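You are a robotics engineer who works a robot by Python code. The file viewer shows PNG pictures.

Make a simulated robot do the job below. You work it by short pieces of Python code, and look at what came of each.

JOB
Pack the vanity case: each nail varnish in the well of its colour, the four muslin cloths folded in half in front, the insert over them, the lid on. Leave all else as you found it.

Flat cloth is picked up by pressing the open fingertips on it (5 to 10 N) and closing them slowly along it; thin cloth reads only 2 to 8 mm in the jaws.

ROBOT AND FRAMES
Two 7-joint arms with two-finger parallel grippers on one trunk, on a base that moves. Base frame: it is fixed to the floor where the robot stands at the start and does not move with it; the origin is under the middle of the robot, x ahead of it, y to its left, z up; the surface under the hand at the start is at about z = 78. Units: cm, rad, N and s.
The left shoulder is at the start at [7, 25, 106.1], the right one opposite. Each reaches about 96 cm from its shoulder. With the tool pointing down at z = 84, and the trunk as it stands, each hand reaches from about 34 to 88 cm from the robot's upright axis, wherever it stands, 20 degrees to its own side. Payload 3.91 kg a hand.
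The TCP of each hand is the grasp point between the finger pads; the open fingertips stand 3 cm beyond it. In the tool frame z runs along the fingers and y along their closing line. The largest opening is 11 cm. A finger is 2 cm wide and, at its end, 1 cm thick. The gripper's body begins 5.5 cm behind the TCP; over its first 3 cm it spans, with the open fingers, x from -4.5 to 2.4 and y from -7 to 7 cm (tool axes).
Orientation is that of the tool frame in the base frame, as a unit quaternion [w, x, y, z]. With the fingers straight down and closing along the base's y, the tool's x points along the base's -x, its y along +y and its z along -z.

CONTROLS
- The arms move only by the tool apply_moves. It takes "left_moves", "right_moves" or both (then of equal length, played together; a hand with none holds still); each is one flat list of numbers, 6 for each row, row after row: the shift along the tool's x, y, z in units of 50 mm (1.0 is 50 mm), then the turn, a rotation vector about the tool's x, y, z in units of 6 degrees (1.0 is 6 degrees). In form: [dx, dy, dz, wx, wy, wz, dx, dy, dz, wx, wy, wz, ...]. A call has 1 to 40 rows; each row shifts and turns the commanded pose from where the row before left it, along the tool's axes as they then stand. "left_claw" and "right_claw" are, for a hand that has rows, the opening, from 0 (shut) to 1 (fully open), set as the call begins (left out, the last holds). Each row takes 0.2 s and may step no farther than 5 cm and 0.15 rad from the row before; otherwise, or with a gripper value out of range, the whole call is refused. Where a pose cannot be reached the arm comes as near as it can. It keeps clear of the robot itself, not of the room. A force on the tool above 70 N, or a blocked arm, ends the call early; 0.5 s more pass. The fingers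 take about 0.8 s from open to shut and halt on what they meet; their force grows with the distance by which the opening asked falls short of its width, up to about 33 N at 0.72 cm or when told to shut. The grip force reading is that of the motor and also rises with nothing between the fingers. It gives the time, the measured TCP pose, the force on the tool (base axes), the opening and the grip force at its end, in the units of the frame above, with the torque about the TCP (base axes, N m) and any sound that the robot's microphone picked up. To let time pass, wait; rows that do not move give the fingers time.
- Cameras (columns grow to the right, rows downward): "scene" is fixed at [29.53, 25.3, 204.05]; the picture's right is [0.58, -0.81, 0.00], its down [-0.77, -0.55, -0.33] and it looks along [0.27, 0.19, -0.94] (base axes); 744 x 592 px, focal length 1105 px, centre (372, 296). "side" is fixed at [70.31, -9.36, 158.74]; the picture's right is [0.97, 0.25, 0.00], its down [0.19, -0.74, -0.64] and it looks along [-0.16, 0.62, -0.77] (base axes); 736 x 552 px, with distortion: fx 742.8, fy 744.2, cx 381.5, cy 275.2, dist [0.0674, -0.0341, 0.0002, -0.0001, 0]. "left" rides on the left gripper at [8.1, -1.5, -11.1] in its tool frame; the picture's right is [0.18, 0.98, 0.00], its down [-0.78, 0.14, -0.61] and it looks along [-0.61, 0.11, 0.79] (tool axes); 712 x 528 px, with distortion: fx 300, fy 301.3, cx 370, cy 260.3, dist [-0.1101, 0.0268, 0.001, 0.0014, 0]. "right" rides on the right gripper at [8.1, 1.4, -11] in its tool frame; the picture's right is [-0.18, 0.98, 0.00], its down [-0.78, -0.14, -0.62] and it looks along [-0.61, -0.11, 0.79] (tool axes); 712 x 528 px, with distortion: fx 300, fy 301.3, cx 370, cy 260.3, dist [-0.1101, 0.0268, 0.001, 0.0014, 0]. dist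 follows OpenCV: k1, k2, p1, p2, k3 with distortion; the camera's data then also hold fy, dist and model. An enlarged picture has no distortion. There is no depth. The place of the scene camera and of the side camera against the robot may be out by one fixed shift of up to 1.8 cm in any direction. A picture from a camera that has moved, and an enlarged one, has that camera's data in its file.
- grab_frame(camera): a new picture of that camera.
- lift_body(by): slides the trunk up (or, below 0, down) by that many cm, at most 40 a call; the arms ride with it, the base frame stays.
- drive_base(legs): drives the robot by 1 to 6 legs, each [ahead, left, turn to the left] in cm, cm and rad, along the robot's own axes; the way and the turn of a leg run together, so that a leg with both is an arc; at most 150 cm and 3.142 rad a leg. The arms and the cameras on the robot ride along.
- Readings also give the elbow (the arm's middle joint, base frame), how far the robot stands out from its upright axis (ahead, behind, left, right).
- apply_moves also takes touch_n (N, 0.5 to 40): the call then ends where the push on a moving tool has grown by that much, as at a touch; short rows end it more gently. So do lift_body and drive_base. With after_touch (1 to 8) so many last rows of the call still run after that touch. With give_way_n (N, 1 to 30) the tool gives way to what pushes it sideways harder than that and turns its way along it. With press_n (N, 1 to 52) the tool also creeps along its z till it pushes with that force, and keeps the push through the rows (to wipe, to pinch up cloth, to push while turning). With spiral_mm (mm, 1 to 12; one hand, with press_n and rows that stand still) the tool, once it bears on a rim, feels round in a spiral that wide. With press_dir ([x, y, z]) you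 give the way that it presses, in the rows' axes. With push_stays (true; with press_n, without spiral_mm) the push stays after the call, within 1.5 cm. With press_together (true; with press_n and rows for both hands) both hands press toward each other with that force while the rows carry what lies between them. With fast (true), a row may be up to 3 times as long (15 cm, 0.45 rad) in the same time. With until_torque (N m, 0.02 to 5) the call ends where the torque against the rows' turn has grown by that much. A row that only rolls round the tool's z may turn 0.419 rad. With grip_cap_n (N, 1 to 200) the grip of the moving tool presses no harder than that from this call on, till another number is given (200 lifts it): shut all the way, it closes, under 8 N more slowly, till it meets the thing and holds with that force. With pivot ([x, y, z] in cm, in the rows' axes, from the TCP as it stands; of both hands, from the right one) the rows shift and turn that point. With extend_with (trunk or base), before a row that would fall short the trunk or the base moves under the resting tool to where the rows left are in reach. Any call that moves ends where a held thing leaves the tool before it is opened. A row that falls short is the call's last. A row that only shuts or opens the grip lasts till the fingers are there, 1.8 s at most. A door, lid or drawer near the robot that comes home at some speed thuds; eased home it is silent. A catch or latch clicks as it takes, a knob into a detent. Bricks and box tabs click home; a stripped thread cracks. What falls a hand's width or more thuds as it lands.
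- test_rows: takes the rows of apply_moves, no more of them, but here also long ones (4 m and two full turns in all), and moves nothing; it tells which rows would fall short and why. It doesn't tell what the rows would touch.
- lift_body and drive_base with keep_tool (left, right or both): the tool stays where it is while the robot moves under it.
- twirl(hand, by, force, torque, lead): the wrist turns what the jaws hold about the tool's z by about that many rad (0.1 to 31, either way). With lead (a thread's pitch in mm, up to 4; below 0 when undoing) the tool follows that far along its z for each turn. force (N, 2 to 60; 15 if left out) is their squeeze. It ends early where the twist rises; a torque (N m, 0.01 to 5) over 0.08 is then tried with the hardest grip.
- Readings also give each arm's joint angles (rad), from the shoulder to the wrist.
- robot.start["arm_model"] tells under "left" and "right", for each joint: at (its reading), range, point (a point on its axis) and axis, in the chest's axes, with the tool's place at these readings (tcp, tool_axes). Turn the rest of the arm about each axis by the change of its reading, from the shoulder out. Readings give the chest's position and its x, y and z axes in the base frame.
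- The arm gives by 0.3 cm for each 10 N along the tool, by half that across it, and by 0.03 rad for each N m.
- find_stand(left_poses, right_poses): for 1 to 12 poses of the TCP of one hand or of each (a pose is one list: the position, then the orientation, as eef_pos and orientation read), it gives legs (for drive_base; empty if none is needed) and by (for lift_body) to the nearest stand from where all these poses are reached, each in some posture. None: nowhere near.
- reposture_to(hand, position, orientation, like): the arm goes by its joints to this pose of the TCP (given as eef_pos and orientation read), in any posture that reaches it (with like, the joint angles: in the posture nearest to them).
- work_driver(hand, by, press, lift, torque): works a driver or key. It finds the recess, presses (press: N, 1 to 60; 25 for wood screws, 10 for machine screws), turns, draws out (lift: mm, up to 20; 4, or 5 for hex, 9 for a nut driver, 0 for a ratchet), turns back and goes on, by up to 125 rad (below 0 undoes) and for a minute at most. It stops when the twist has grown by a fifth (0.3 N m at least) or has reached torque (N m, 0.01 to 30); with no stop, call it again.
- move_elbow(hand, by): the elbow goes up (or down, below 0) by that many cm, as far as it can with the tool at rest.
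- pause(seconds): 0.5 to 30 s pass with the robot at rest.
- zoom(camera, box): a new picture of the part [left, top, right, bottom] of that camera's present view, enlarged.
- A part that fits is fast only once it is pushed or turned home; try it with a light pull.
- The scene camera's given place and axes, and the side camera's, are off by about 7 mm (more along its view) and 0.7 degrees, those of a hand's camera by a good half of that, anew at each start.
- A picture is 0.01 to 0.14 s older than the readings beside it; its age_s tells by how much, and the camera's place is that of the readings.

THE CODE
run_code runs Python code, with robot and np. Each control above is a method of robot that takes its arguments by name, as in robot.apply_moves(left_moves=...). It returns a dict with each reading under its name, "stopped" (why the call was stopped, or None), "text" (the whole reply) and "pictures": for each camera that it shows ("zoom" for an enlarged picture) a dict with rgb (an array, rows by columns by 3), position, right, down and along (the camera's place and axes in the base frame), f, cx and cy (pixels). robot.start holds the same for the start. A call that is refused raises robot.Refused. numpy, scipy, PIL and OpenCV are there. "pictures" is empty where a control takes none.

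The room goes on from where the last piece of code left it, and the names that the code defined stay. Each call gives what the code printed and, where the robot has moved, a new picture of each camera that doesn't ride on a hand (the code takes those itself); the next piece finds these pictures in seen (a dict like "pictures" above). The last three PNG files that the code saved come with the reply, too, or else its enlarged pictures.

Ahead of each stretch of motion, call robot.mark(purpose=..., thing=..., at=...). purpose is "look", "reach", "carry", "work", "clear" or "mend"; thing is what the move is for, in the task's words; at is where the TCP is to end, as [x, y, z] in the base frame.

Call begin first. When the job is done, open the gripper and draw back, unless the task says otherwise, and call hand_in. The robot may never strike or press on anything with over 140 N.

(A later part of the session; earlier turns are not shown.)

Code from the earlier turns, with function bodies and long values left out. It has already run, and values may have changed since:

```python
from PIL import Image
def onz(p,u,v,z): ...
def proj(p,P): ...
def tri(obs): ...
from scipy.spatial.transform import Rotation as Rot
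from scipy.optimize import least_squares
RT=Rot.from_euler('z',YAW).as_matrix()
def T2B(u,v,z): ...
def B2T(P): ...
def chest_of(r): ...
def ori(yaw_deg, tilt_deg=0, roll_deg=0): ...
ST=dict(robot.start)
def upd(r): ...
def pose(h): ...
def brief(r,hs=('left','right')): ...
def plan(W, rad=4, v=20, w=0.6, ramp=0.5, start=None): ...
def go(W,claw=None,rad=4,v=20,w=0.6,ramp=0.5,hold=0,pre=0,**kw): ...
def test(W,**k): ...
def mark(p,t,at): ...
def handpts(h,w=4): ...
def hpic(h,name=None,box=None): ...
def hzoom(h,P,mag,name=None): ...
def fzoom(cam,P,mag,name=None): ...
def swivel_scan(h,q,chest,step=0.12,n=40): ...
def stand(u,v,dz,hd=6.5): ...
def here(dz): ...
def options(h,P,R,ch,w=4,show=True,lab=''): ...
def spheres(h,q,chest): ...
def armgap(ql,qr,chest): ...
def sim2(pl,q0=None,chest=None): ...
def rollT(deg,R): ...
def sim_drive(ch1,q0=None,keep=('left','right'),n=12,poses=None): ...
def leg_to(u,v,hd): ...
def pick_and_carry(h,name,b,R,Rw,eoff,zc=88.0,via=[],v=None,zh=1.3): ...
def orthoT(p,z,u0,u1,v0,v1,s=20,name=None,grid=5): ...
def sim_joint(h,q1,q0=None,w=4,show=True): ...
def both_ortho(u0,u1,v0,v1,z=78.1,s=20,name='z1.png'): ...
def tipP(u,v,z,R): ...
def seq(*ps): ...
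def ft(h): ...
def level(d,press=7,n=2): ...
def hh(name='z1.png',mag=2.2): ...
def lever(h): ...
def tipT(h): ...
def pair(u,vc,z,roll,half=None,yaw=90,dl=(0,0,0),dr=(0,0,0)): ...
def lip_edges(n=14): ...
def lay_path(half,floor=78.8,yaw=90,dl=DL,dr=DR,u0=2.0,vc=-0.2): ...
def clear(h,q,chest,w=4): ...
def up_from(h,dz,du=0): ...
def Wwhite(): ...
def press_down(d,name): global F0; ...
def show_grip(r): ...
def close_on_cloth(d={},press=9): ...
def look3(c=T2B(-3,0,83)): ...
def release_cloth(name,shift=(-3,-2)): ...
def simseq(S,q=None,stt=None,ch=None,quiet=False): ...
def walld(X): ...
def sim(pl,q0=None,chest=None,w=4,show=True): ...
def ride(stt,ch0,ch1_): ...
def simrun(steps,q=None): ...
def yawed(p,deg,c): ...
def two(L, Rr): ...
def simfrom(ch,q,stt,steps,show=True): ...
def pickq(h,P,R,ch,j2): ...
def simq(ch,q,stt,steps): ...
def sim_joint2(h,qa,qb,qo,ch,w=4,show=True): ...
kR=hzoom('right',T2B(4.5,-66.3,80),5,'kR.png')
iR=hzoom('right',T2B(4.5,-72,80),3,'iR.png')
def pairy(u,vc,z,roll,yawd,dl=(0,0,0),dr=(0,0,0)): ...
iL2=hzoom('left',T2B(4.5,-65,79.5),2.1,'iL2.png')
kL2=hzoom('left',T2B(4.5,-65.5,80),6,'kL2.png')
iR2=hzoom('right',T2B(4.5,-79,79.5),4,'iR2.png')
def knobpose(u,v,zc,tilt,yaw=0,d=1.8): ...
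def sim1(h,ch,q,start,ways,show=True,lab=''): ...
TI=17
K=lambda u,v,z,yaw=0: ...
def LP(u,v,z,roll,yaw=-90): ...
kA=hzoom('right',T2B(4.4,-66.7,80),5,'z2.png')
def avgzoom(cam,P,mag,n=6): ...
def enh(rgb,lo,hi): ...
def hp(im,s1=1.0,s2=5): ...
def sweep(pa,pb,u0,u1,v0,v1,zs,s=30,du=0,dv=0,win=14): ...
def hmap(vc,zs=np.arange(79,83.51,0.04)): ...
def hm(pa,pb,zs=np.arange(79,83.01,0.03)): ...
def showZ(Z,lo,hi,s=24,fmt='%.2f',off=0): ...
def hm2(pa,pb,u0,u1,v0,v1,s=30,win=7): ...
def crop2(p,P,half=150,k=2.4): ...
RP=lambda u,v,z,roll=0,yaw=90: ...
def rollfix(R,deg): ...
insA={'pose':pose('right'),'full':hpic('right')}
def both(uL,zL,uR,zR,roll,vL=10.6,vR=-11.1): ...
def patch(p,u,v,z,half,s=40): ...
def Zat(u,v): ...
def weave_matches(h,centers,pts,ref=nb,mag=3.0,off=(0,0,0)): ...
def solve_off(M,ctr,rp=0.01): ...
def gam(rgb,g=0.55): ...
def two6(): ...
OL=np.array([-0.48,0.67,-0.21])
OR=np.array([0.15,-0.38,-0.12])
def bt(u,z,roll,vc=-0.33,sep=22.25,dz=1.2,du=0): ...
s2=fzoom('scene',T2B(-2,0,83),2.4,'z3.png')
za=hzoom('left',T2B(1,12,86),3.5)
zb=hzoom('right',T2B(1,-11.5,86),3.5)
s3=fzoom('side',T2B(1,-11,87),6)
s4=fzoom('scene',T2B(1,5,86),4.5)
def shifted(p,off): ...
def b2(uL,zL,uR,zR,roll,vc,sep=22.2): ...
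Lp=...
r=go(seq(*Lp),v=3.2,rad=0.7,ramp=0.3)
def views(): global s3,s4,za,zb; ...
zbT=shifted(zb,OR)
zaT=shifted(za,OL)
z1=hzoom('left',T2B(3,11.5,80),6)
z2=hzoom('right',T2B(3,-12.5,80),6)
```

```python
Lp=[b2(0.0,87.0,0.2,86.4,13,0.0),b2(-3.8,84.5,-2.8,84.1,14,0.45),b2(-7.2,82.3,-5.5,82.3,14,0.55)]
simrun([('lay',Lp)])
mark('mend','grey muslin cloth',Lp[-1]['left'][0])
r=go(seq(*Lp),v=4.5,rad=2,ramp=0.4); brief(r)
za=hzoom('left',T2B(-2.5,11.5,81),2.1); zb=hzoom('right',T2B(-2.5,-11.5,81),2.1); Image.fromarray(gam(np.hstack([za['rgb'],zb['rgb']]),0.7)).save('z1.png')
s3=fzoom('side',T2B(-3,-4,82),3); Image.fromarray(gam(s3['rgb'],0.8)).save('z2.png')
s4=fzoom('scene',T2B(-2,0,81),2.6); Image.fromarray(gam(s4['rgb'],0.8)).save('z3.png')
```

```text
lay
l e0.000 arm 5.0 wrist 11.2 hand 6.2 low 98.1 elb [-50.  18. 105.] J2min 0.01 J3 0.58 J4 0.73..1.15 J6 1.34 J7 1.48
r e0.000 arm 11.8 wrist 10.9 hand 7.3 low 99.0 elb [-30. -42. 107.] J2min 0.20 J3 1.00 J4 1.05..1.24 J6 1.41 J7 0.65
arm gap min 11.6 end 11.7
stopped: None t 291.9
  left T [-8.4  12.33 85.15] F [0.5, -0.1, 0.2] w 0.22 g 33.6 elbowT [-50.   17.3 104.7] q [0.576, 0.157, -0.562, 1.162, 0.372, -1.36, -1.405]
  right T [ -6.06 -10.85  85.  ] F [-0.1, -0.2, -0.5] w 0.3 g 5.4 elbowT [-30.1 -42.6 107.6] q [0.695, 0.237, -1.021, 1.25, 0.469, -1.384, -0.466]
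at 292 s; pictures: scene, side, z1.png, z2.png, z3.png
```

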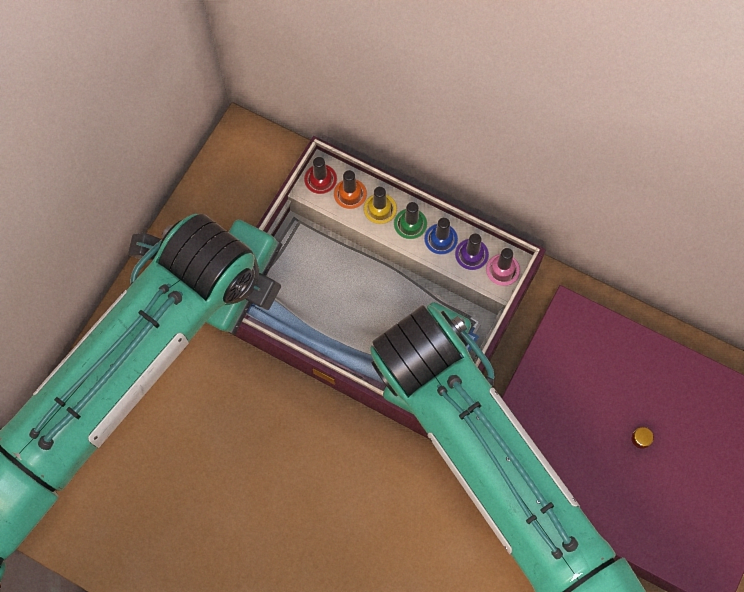

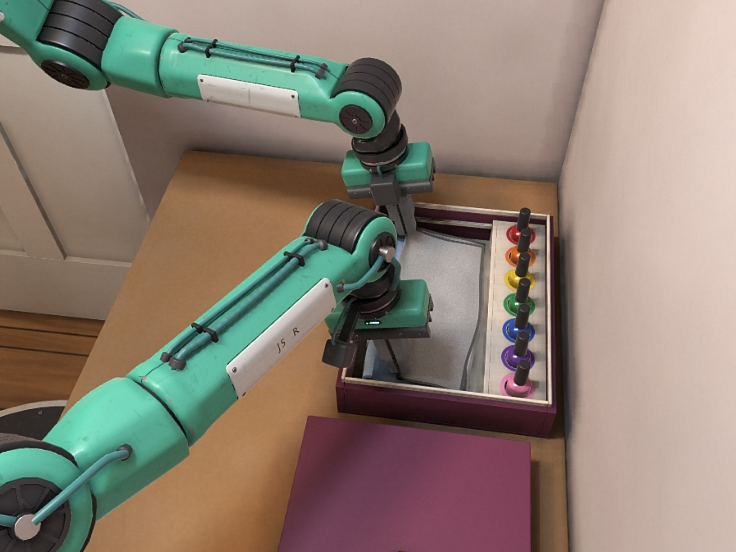

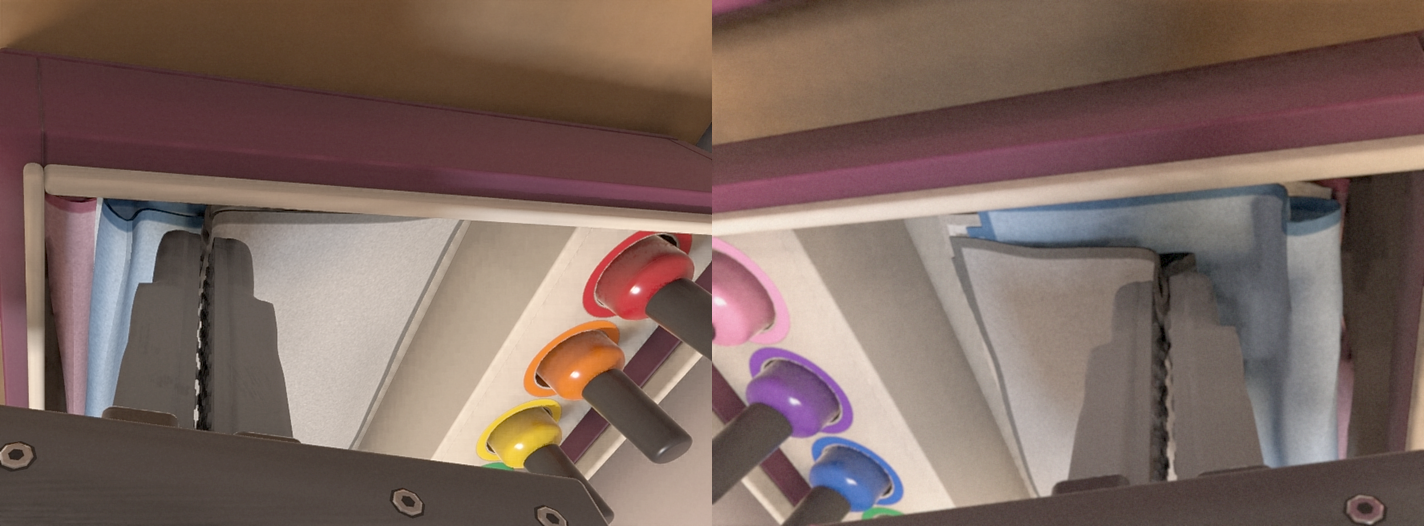

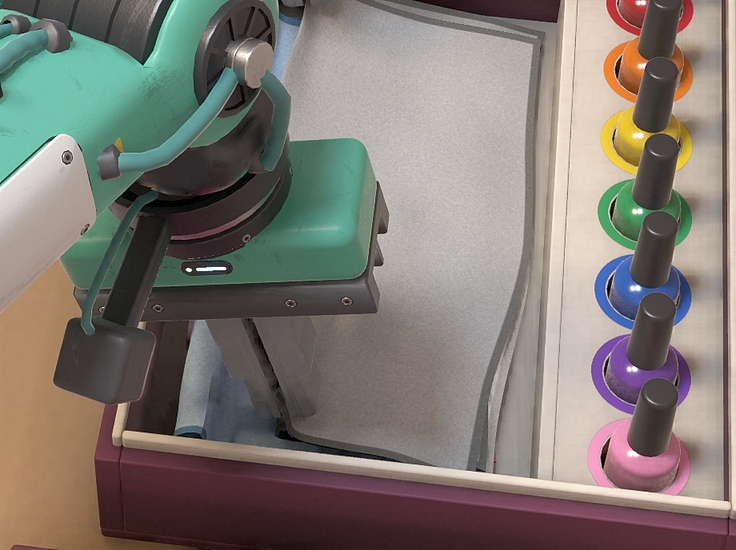

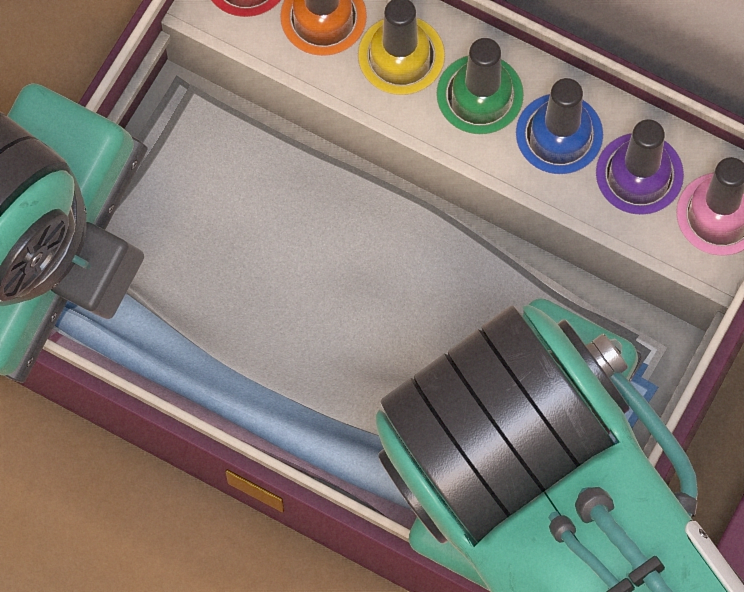

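```python
W={'left':[up_from('left',6.5),LP(-12,10,91,19)],'right':[up_from('right',6.5),RP(-6,-15,91,14,84)]}
pl=plan(W,rad=2.5,v=[9,14]); sim(pl); sim2(pl)
mark('clear','grey muslin cloth',W['right'][-1][0])
r=go(W,claw={'left':2.0,'right':2.2},rad=2.5,v=[9,14],pre=4); brief(r)
za=hzoom('left',T2B(-2.5,10,81),2.6); zb=hzoom('right',T2B(-2.5,-10,81),2.6); Image.fromarray(gam(np.hstack([za['rgb'],zb['rgb']]),0.7)).save('z1.png')
s3=fzoom('side',T2B(-3,-1,82),2.7); Image.fromarray(gam(s3['rgb'],0.8)).save('z2.png')
s4=fzoom('scene',T2B(-2,0,81),2.6); Image.fromarray(gam(s4['rgb'],0.8)).save('z3.png')
```

```text
l e0.000 arm 3.4 wrist 11.2 hand 6.2 low 96.3 elb [-54.  19. 103.] J2min 0.16 J3 0.56 J4 1.15..1.57 J6 1.54 J7 1.41
r e0.000 arm 20.6 wrist 19.5 hand 15.6 low 99.2 elb [-29. -47. 109.] J2min 0.23 J3 1.02 J4 1.24..1.52 J6 1.59 J7 0.47
arm gap min 11.7 end 14.7
stopped: None t 295.0
  left T [-13.01  10.01  93.87] F [0.4, -0.1, 0.2] w 2.0 g 0.2 elbowT [-54.3  19.5 103.1] q [0.476, 0.239, -0.553, 1.583, 0.36, -1.541, -1.288]
  right T [ -6.71 -15.04  93.93] F [-0.3, -0.1, -0.6] w 2.19 g 0.0 elbowT [-29.4 -47.6 108.8] q [0.7, 0.365, -0.927, 1.534, 0.536, -1.597, -0.38]
at 295 s; pictures: scene, side, z1.png, z2.png, z3.png
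```

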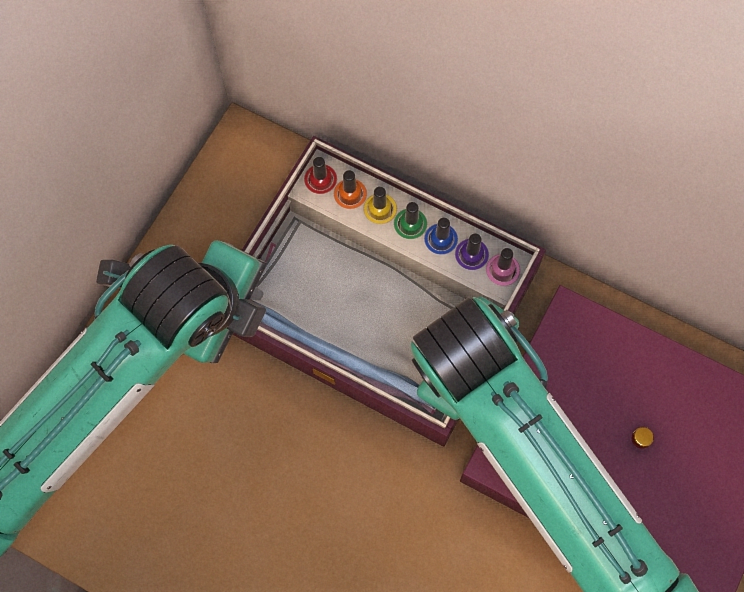

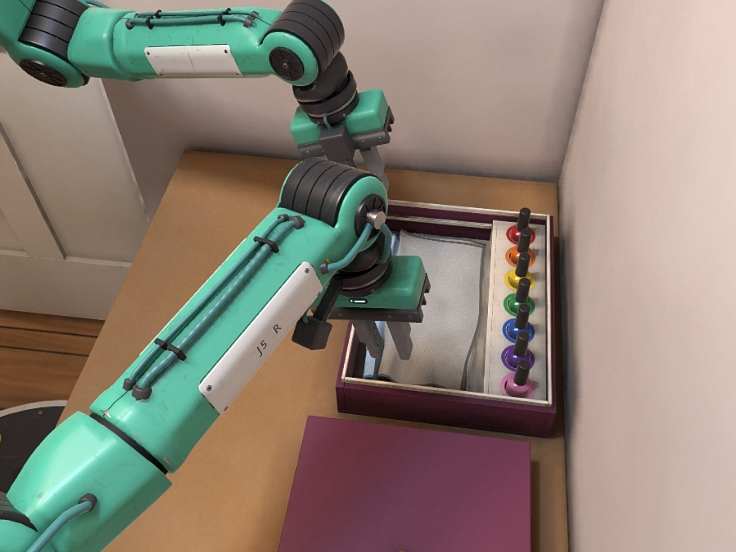

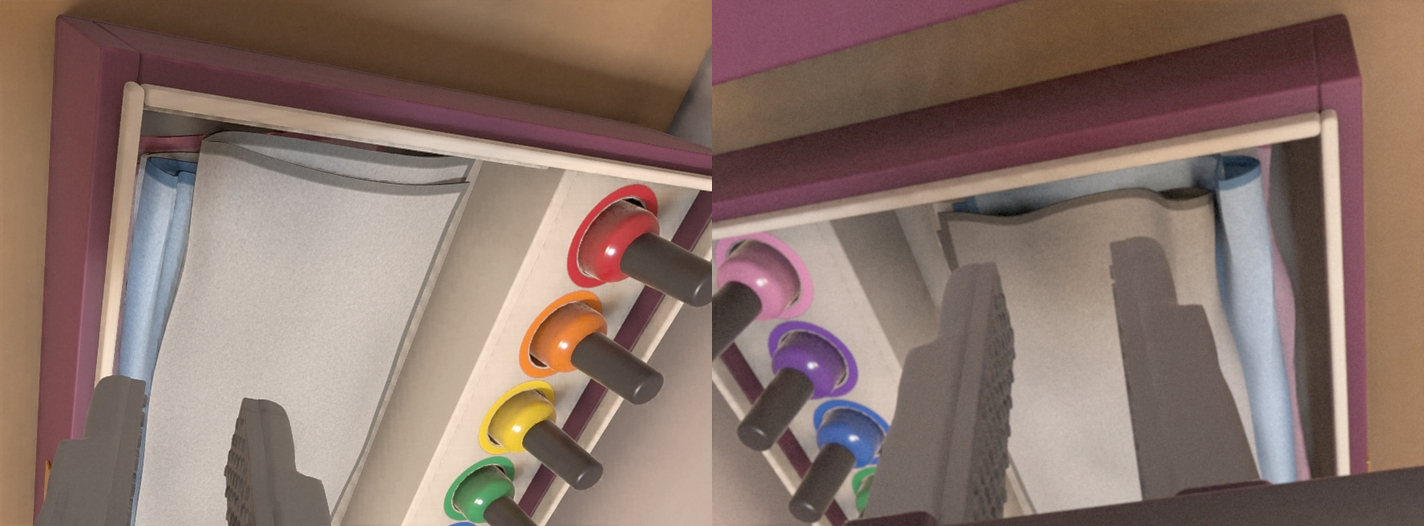

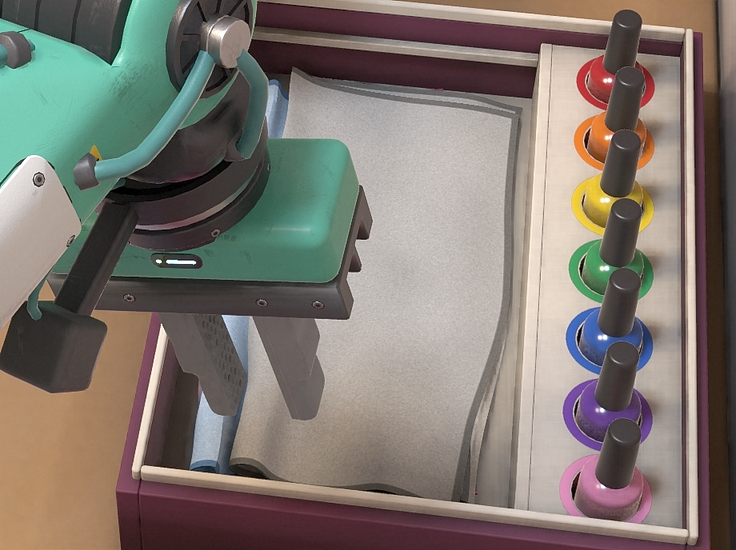

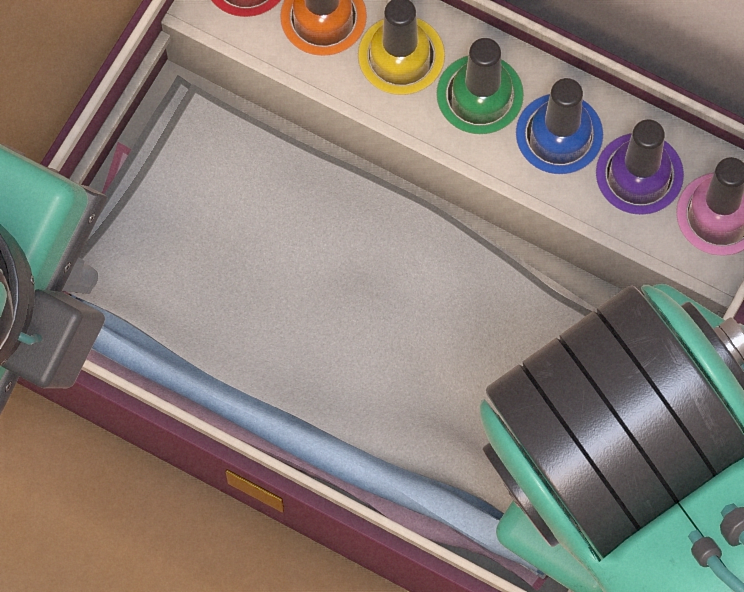

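```python
W={'left':[LP(-18,7.5,93,22,-88),LP(-24.5,7.5,94,25,-86)],
   'right':[(T2B(-3,-42,93.5),rollT(15,ori(35))),K(4.5,-66.7,84.5)]}
pl=plan(W,rad=12,v=21); q=sim(pl); sim2(pl); test(W,rad=12,v=21)
print('lowest hand pt',[round(float((P+handpts('right',4.5)@R.T)[:,2].min()),1) for P,R in pl['right']])
ch=chest_of(ST)
q1=sim1('right',ch,q['right'],W['right'][-1],[K(4.4,-66.2,79.9)],lab='to insert')
q1=sim1('right',ch,q1,K(4.4,-66.2,79.9),[K(4.2,-66.2,89),K(-3.5,-25,90),K(-3.5,0,88.5),K(-3.55,0,84.1)],lab='to bay')
q1=sim1('right',ch,q1,K(-3.55,0,84.1),[K(-3.5,0,91),K(-2.4,-34,90),K(-2.4,-34.3,84)],lab='to lid')
q1=sim1('right',ch,q1,K(-2.4,-34.3,84),[K(-2.4,-34,95.5),K(0,0,95.5),K(0,0,90)],lab='lid on')
```

```text
l e0.000 arm 3.1 wrist 13.6 hand 8.6 low 93.4 elb [-66.  21. 100.] J2min 0.24 J3 0.55 J4 1.58..2.05 J6 1.60 J7 1.29
r e0.000 arm 11.4 wrist 11.5 hand 7.5 low 99.9 elb [-38. -67. 112.] J2min 0.37 J3 0.92 J4 1.04..1.66 J6 1.59 J7 0.37
arm gap min 15.5 end 36.4
16 rows: every row is in reach
lowest hand pt [90.2, 90.1, 90.1, 90.0, 90.0, 89.9, 89.7, 89.3, 88.7, 87.9, 87.0, 85.9, 84.9, 83.9, 83.3, 83.1]
   to insert e0.000 arm 11.4 wrist 11.6 hand 7.6 low 95.3 elb [-37. -65. 110.] J2 0.75..0.80 J3 0.25 J4 0.92..1.02 J6 1.10 J7 0.03
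   to bay e0.000 arm 11.5 wrist 11.7 hand 7.7 low 96.1 elb [-33. -29. 108.] J2 -0.13..0.84 J3 0.75 J4 0.87..1.59 J6 1.57 J7 0.95
   to lid e0.000 arm 18.3 wrist 17.6 hand 14.4 low 97.4 elb [-39. -56. 104.] J2 -0.12..0.51 J3 0.74 J4 0.89..1.60 J6 1.58 J7 0.95
   lid on e0.000 arm 15.9 wrist 15.0 hand 12.0 low 97.5 elb [-30. -28. 111.] J2 -0.12..0.53 J3 0.73 J4 0.87..1.68 J6 1.67 J7 0.91
at 295 s; pictures: scene, side
```

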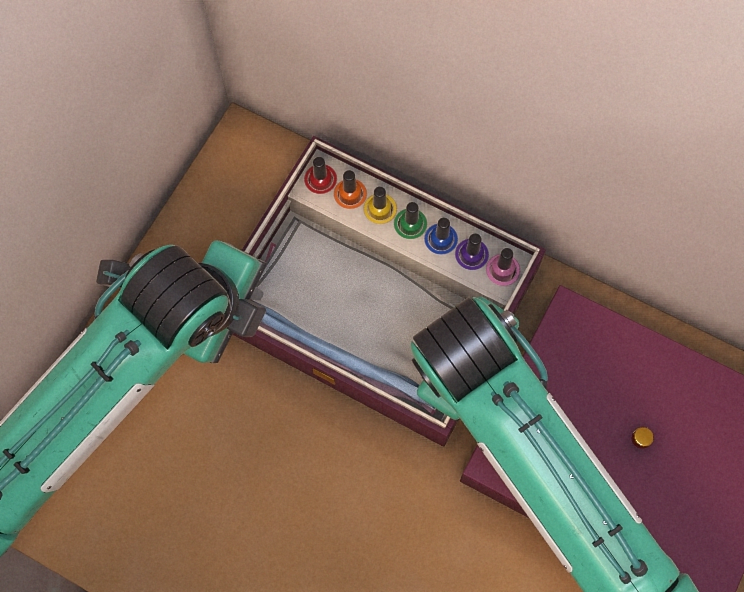

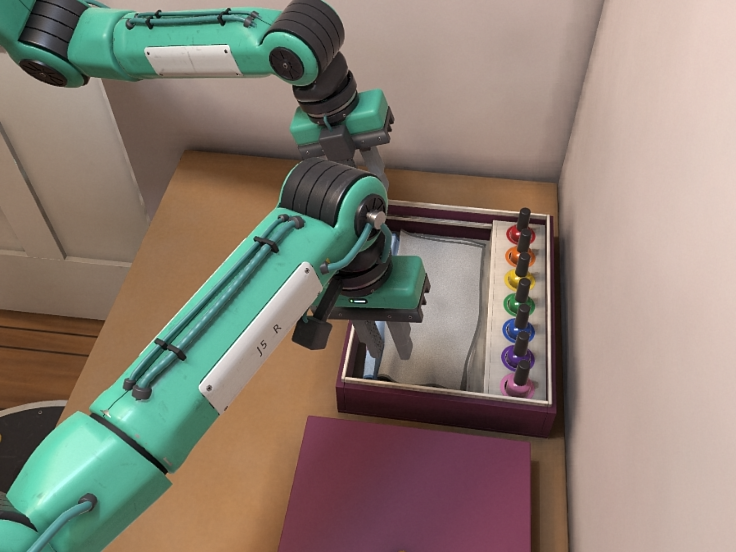

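```python
Image.fromarray(gam(np.vstack([np.hstack([insA['NR']['rgb'],insA['FR']['rgb']]),np.hstack([insA['FL']['rgb'],insA['N']['rgb']])]),0.8)).save('z1.png')
```

```text
at 295 s; pictures: z1.png
```

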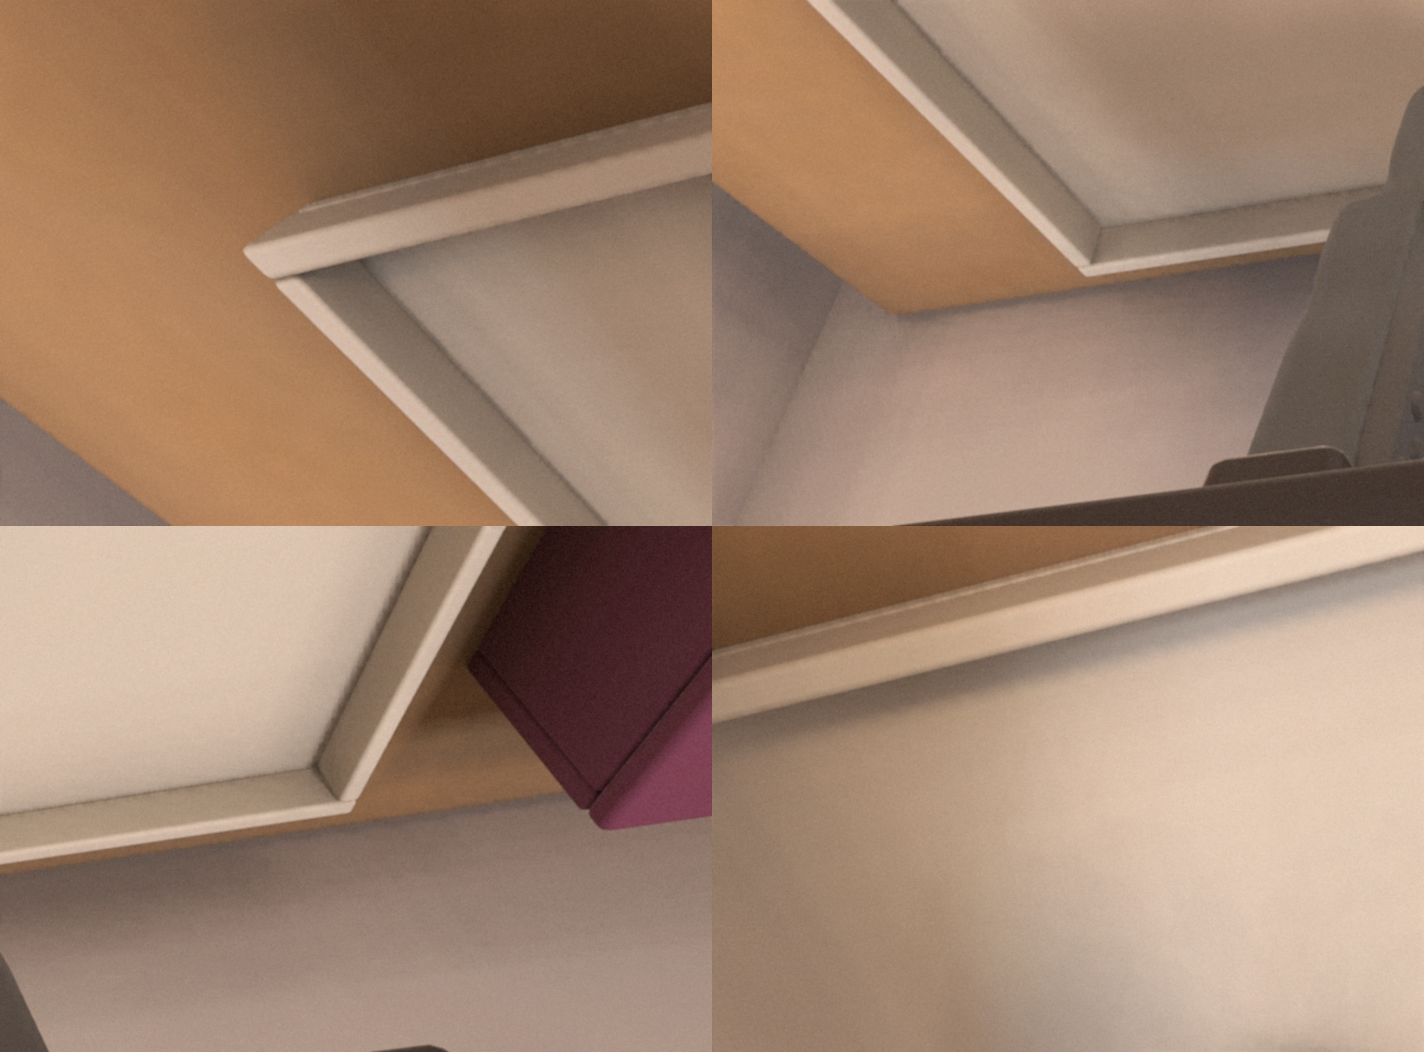

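```python
# groups: A = right hover, B = left (iL2,kL2), C = right (iR,kR), D = left (iL,kL), E = right iR2
def ipt(nm,g):
    a,b,h,hf,hk,t=g
    S={'NR':(-a,-b),'FR':(a,-b),'FL':(a,b),'NL':(-a,b)}
    if nm=='knob': return np.array([0,0,hk])
    x,y=S[nm[:2]]; k=nm[2:]
    if k=='t': return np.array([x,y,h])
    if k=='b': return np.array([x,y,0])
    if k=='i': return np.array([x-np.sign(x)*t,y-np.sign(y)*t,h])
    if k=='f': return np.array([x-np.sign(x)*t,y-np.sign(y)*t,hf])
OBS=[('A',insA['NR'],'NRt',241,249),('A',insA['NR'],'NRb',311,204),('A',insA['NR'],'NRi',298,275),('A',insA['FR'],'FRt',1086-712,276),('A',insA['FR'],'FRf',1100-712,227),('A',insA['FR'],'FRi',1092-712,265),
     ('A',insA['FL'],'FLt',350,812-526),('A',insA['FL'],'FLf',315,767-526),('A',insA['FL'],'FLi',341,800-526),('A',kA,'knob',366,306),
     ('B',iL2,'NLt',301,23),('B',iL2,'FLt',509,41),('B',iL2,'FRt',353,422),('B',iL2,'NRt',209,455),('B',iL2,'NLb',285,21),('B',kL2,'knob',360,259),
     ('C',iR,'FRt',166,185),('C',iR,'NRt',299,28),('C',iR,'NRb',319,12),('C',kR,'knob',1061-712,252),
     ('E',iR2,'NRt',148,424),('E',iR2,'FRt',508,266),('E',iR2,'NRb',123,420)]
GR=['A','B','C','E']
def res(x):
    g=x[:6]; out=[]
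    for gr,p,nm,u,v in OBS:
        y=x[6+6*GR.index(gr):12+6*GR.index(gr)]
        X=T2B(y[0],y[1],y[2])+RT@Rot.from_rotvec(y[3:]).apply(ipt(nm,g)); out+=list((proj(p,X)-[u,v])/1.5)
    for i in range(4):
        y=x[6+6*i:12+6*i]; out+=[(y[2]-77.95)/0.15,y[3]/0.006,y[4]/0.006]
    return np.array(out)
x0=np.r_[7.75,14.3,1.5,0.3,2.4,0.4,np.tile([4.4,-66.6,77.95,0,0,0],4)]
s=least_squares(res,x0); print('a,b,h,hf,hk,t',s.x[:6].round(2)); print(s.x[6:].reshape(4,6).round(3)); print(np.abs(s.fun).max(),s.fun[:46].round(1))
INS=s.x.copy()
kd=np.dot(T2B(*INS[6:9])+[0,0,INS[4]]-kA['position'],kA['along']); print('knob dia',(455-277)/kA['f']*kd)
```

```text
a,b,h,hf,hk,t [ 7.72 14.26  1.53  0.43  2.47  0.38]
[[  4.421 -66.614  78.236  -0.     -0.007  -0.001]
 [  4.644 -65.051  77.785   0.008  -0.      0.007]
 [  4.335 -66.884  77.935  -0.002  -0.001   0.001]
 [  4.369 -66.902  77.974  -0.001  -0.002  -0.004]]
1.9098851975376383 [ 1.   0.6 -1.1 -0.2 -0.1 -0.1 -0.5 -0.   1.3  0.2 -0.6 -0.4  0.4 -0.4  1.  -0.4 -1.8  1.1  0.2 -0.5 -0.  -0.3 -0.5  0.5 -0.1  0.6  0.4  0.5 -0.8
 -0.8  0.6  0.2  0.2  0.1 -1.1  0.6  1.2 -0.9 -0.2  0.1  0.8  0.  -0.2 -0.  -0.6 -0. ]
knob dia 2.169639000630642
at 295 s; pictures: none, as the robot has not moved
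```

```python
K=lambda u,v,z,yaw=0,d=2.1:knobpose(u,v,z,TI,yaw,d)
W={'left':[LP(-18,7.5,93,22,-88),LP(-24,7.5,94,25,-86),LP(-24.5,7.5,94,25,-86)],
   'right':[(T2B(-3,-42,93.5),rollT(15,ori(35))),K(4.42,-66.61,86),K(4.42,-66.61,80.25)]}
pl=plan(W,rad=[12,3.5],v=[21,20,7]); q=sim(pl); print([B2T(P+3*R[:,2]).round(1).tolist() for P,R in pl['right'][-9:]])
mark('reach','insert',W['right'][-1][0])
r=go(W,claw={'right':4.4},rad=[12,3.5],v=[21,20,7],hold=1); brief(r)
iA=hpic('right','z1.png'); kA2=hzoom('right',T2B(4.4,-66.6,80),4,'z2.png')
s2=fzoom('scene',T2B(-3,0,81),2.6,'z3.png')
print(proj(kA2,T2B(4.42,-66.61,80.7)))
```

```text
l e0.000 arm 3.1 wrist 13.6 hand 8.6 low 93.4 elb [-66.  21. 100.] J2min 0.24 J3 0.55 J4 1.58..2.05 J6 1.60 J7 1.29
r e0.000 arm 11.6 wrist 11.7 hand 7.7 low 95.9 elb [-37. -65. 110.] J2min 0.37 J3 0.92 J4 0.93..1.66 J6 1.59 J7 0.37
[[2.2, -57.9, 87.1], [3.3, -61.5, 86.3], [4.2, -65.0, 85.2], [4.5, -65.9, 84.2], [4.6, -66.5, 83.0], [4.7, -66.6, 81.7], [4.7, -66.6, 80.4], [4.7, -66.6, 79.6], [4.7, -66.6, 79.4]]
stopped: None t 300.5
  left T [-25.74   7.38  96.71] F [0.5, -0.3, 0.2] w 2.0 g 0.0 elbowT [-65.8  20.5 100.1] q [0.185, 0.346, -0.522, 2.053, 0.271, -1.602, -1.133]
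  right T [  3.56 -66.71  82.31] F [0.1, -0.1, -0.6] w 4.4 g 0.0 elbowT [-38.  -64.9 110.4] q [0.367, 0.759, -0.223, 0.951, 0.808, -1.047, -0.005]
[358.274 309.354]
at 300 s; pictures: scene, side, z1.png, z2.png, z3.png
```

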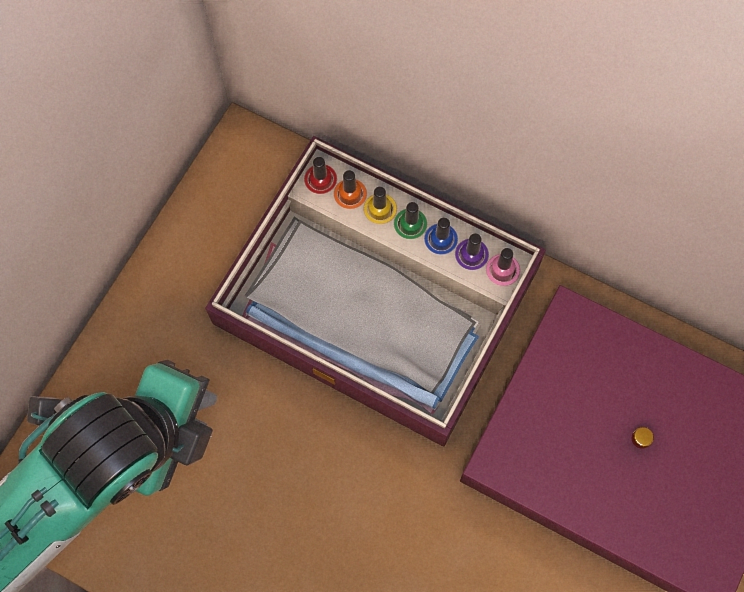

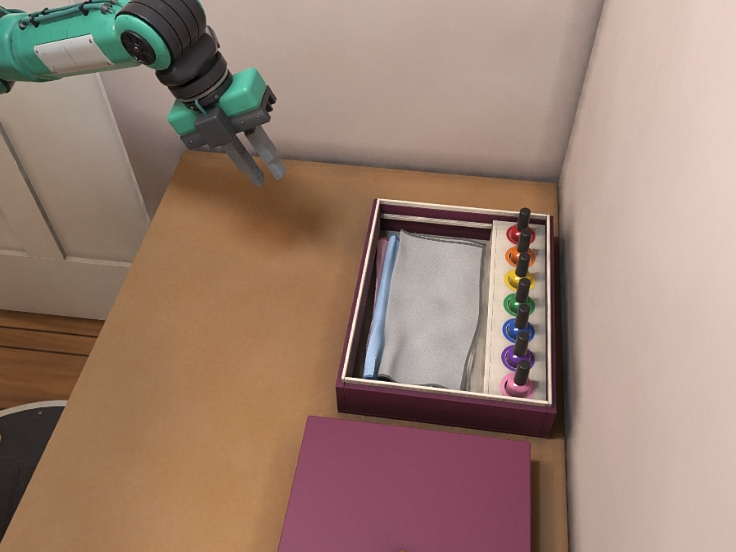

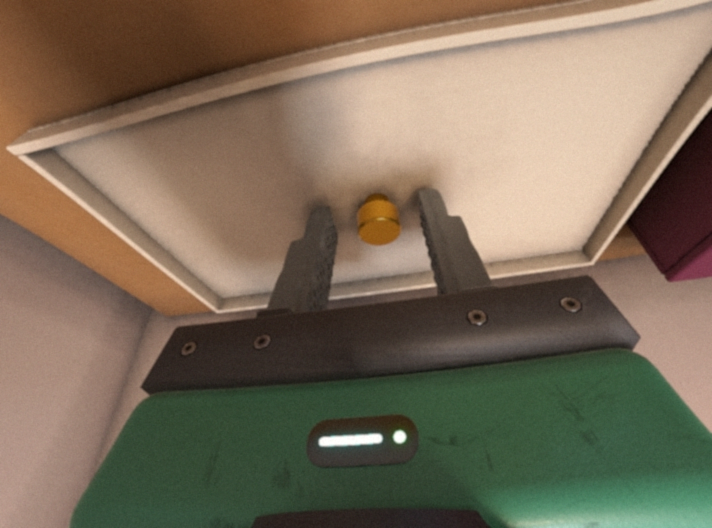

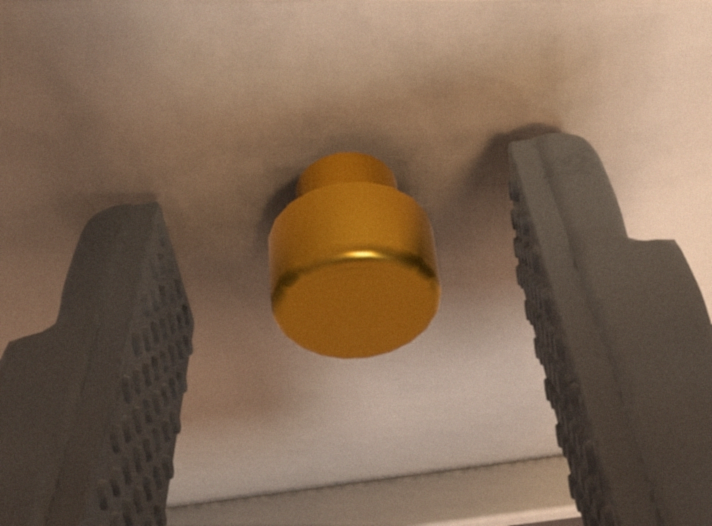

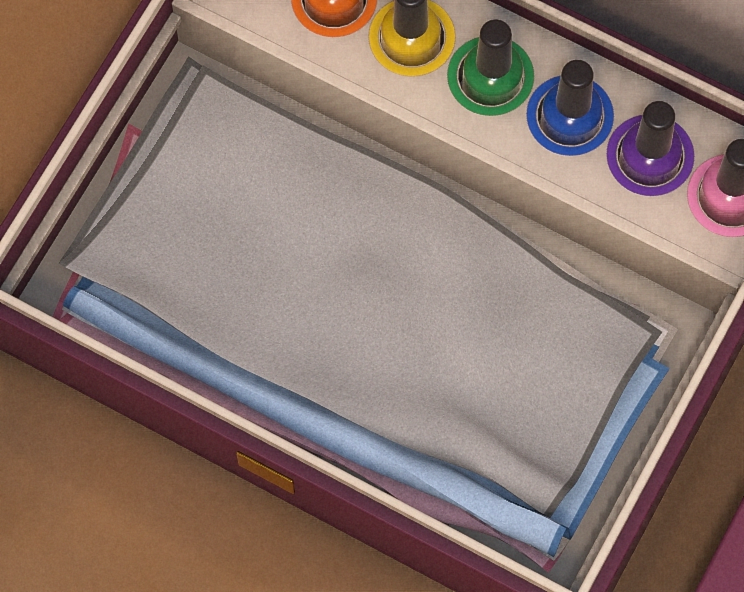

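```python
W={'right':[K(4.45,-66.62,80.2)]}
mark('reach','insert',W['right'][0][0])
r=go(W,claw={'right':0},v=2,ramp=0.1,hold=5,grip_cap_n=30); brief(r); print(ft('right'))
kA3=hzoom('right',T2B(4.4,-66.6,80),4,'z2.png'); PG=pose('right')
insG={'pose':PG}
for nm,P in dict(NR=T2B(-3.2,-81,79.6),FR=T2B(12.2,-81,79.6),FL=T2B(12.2,-52.5,79.6),L=T2B(0,-53,79.6)).items(): insG[nm]=hzoom('right',P,4)
Image.fromarray(gam(np.vstack([np.hstack([insG['NR']['rgb'],insG['FR']['rgb']]),np.hstack([insG['FL']['rgb'],insG['L']['rgb']])]),0.8)).save('z3.png')
na2=avgzoom('side',T2B(-3.5,0,80),3,2); nb2=avgzoom('scene',T2B(-3.5,0,80),3,2); Zg2=hm(na2,nb2)
Image.fromarray(np.hstack([showZ(Zg2,79,83,off=78.8),orthoT(nb2,80,-12,5,-15,15,24)])).save('z1.png')
```

```text
stopped: None t 302.0
  left T [-25.76   7.38  96.72] F [0.5, -0.3, 0.2] w 2.0 g 0.0 elbowT [-65.8  20.5 100.1] q [0.185, 0.346, -0.522, 2.051, 0.271, -1.602, -1.133]
  right T [  3.84 -66.6   82.34] F [-2.6, -1.3, 2.6] w 2.08 g 33.0 elbowT [-37.6 -64.7 110.5] q [0.382, 0.752, -0.227, 0.934, 0.806, -1.049, -0.012]
(array([ 1.9, -1. , -3.3]), array([-0.22, -0.02, -0.13]))
at 302 s; pictures: scene, side, z2.png, z3.png, z1.png
```

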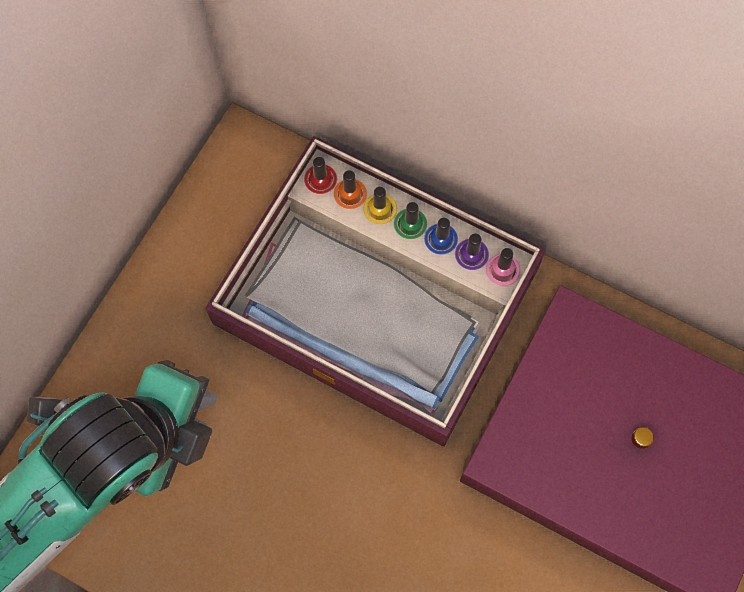

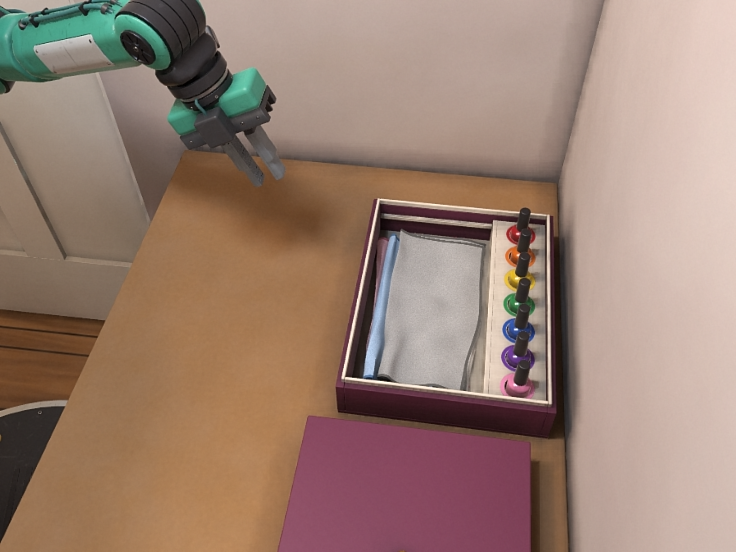

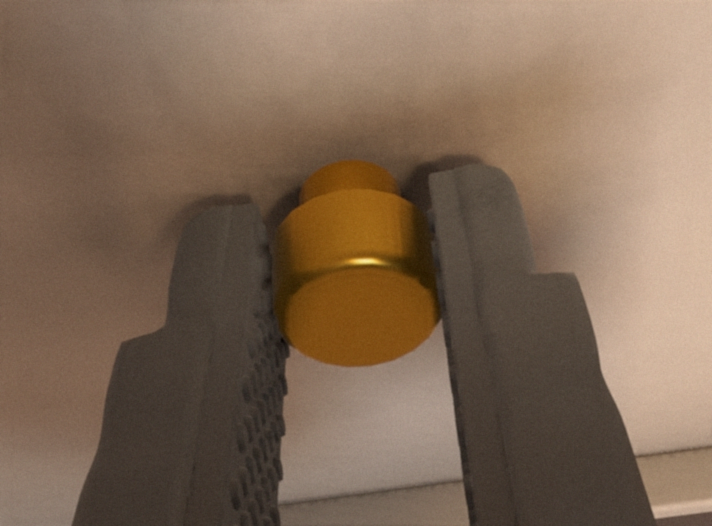

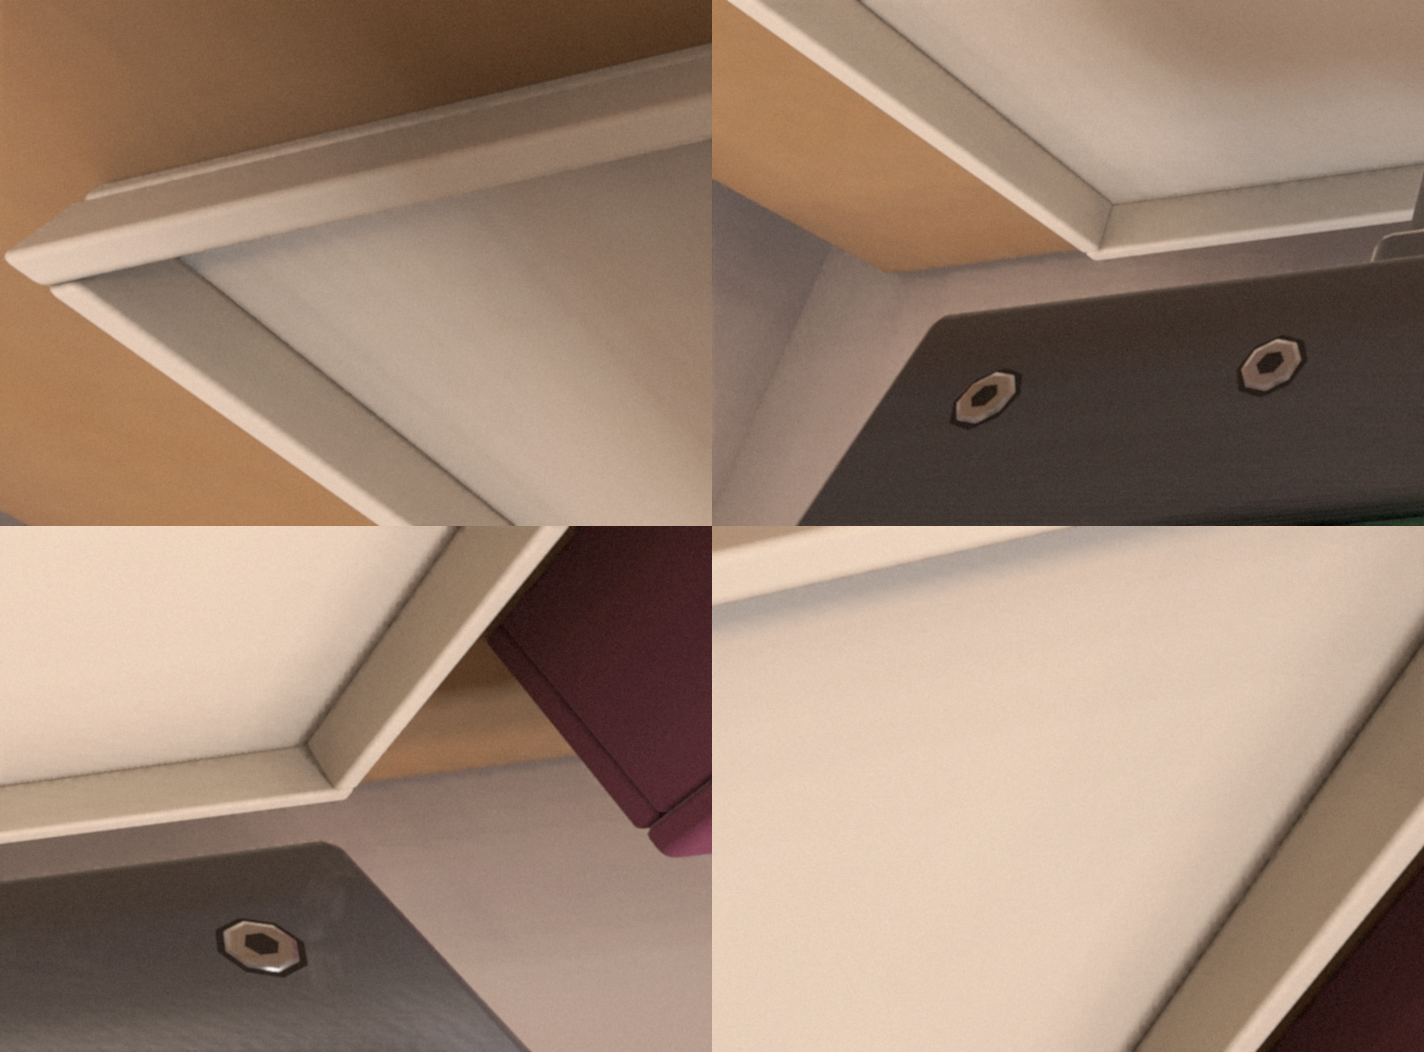

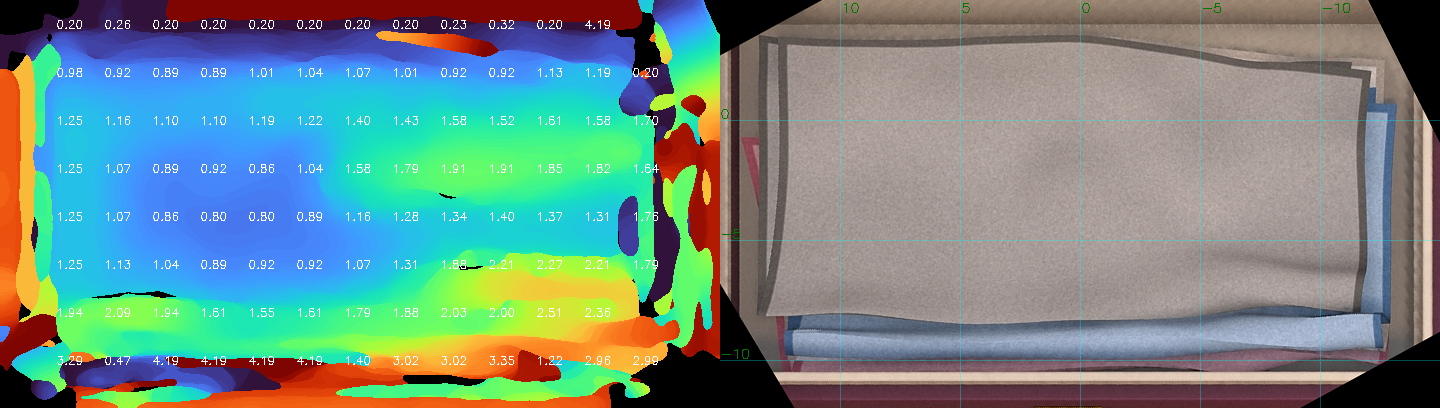

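```python
KI=lambda u,v,zb,yaw=0:K(u,v,zb+2.05,yaw)   # zb: underside of the tray (told)
W={'right':[KI(4.3,-66.6,81),KI(0.5,-65.5,87.3),KI(-3.3,-35,87.5),KI(-3.3,-0.3,86.8),KI(-3.3,-0.3,85.3)]}
kw=dict(rad=[2,3,10,1.4],v=[7,13,19,19,6])
pl=plan(W,**kw); sim(pl); sim2(pl); test(W,**kw)
print([(B2T(P+2.1*R[:,2])-[0,0,2.05]).round(1).tolist() for P,R in pl['right']])
```

```text
r e0.000 arm 11.4 wrist 11.6 hand 7.6 low 96.3 elb [-32. -29. 108.] J2min -0.11 J3 0.72 J4 0.94..1.64 J6 1.56 J7 0.94
arm gap min 6.7 end 6.7
26 rows: every row is in reach
[[4.4, -66.6, 78.6], [4.4, -66.6, 79.4], [4.1, -66.5, 80.7], [3.4, -66.3, 82.5], [2.1, -66.0, 84.7], [0.8, -64.9, 86.6], [0.0, -61.8, 87.3], [-0.4, -58.1, 87.3], [-0.9, -54.3, 87.4], [-1.4, -50.6, 87.4], [-1.8, -46.8, 87.4], [-2.3, -43.1, 87.4], [-2.7, -39.3, 87.5], [-3.0, -35.6, 87.4], [-3.2, -31.8, 87.4], [-3.3, -28.0, 87.4], [-3.3, -24.2, 87.3], [-3.3, -20.5, 87.2], [-3.3, -16.7, 87.1], [-3.3, -12.9, 87.1], [-3.3, -9.1, 87.0], [-3.3, -5.4, 86.9], [-3.3, -1.6, 86.8], [-3.3, -0.5, 86.2], [-3.3, -0.3, 85.5], [-3.3, -0.3, 85.3]]
at 302 s; pictures: scene, side
```

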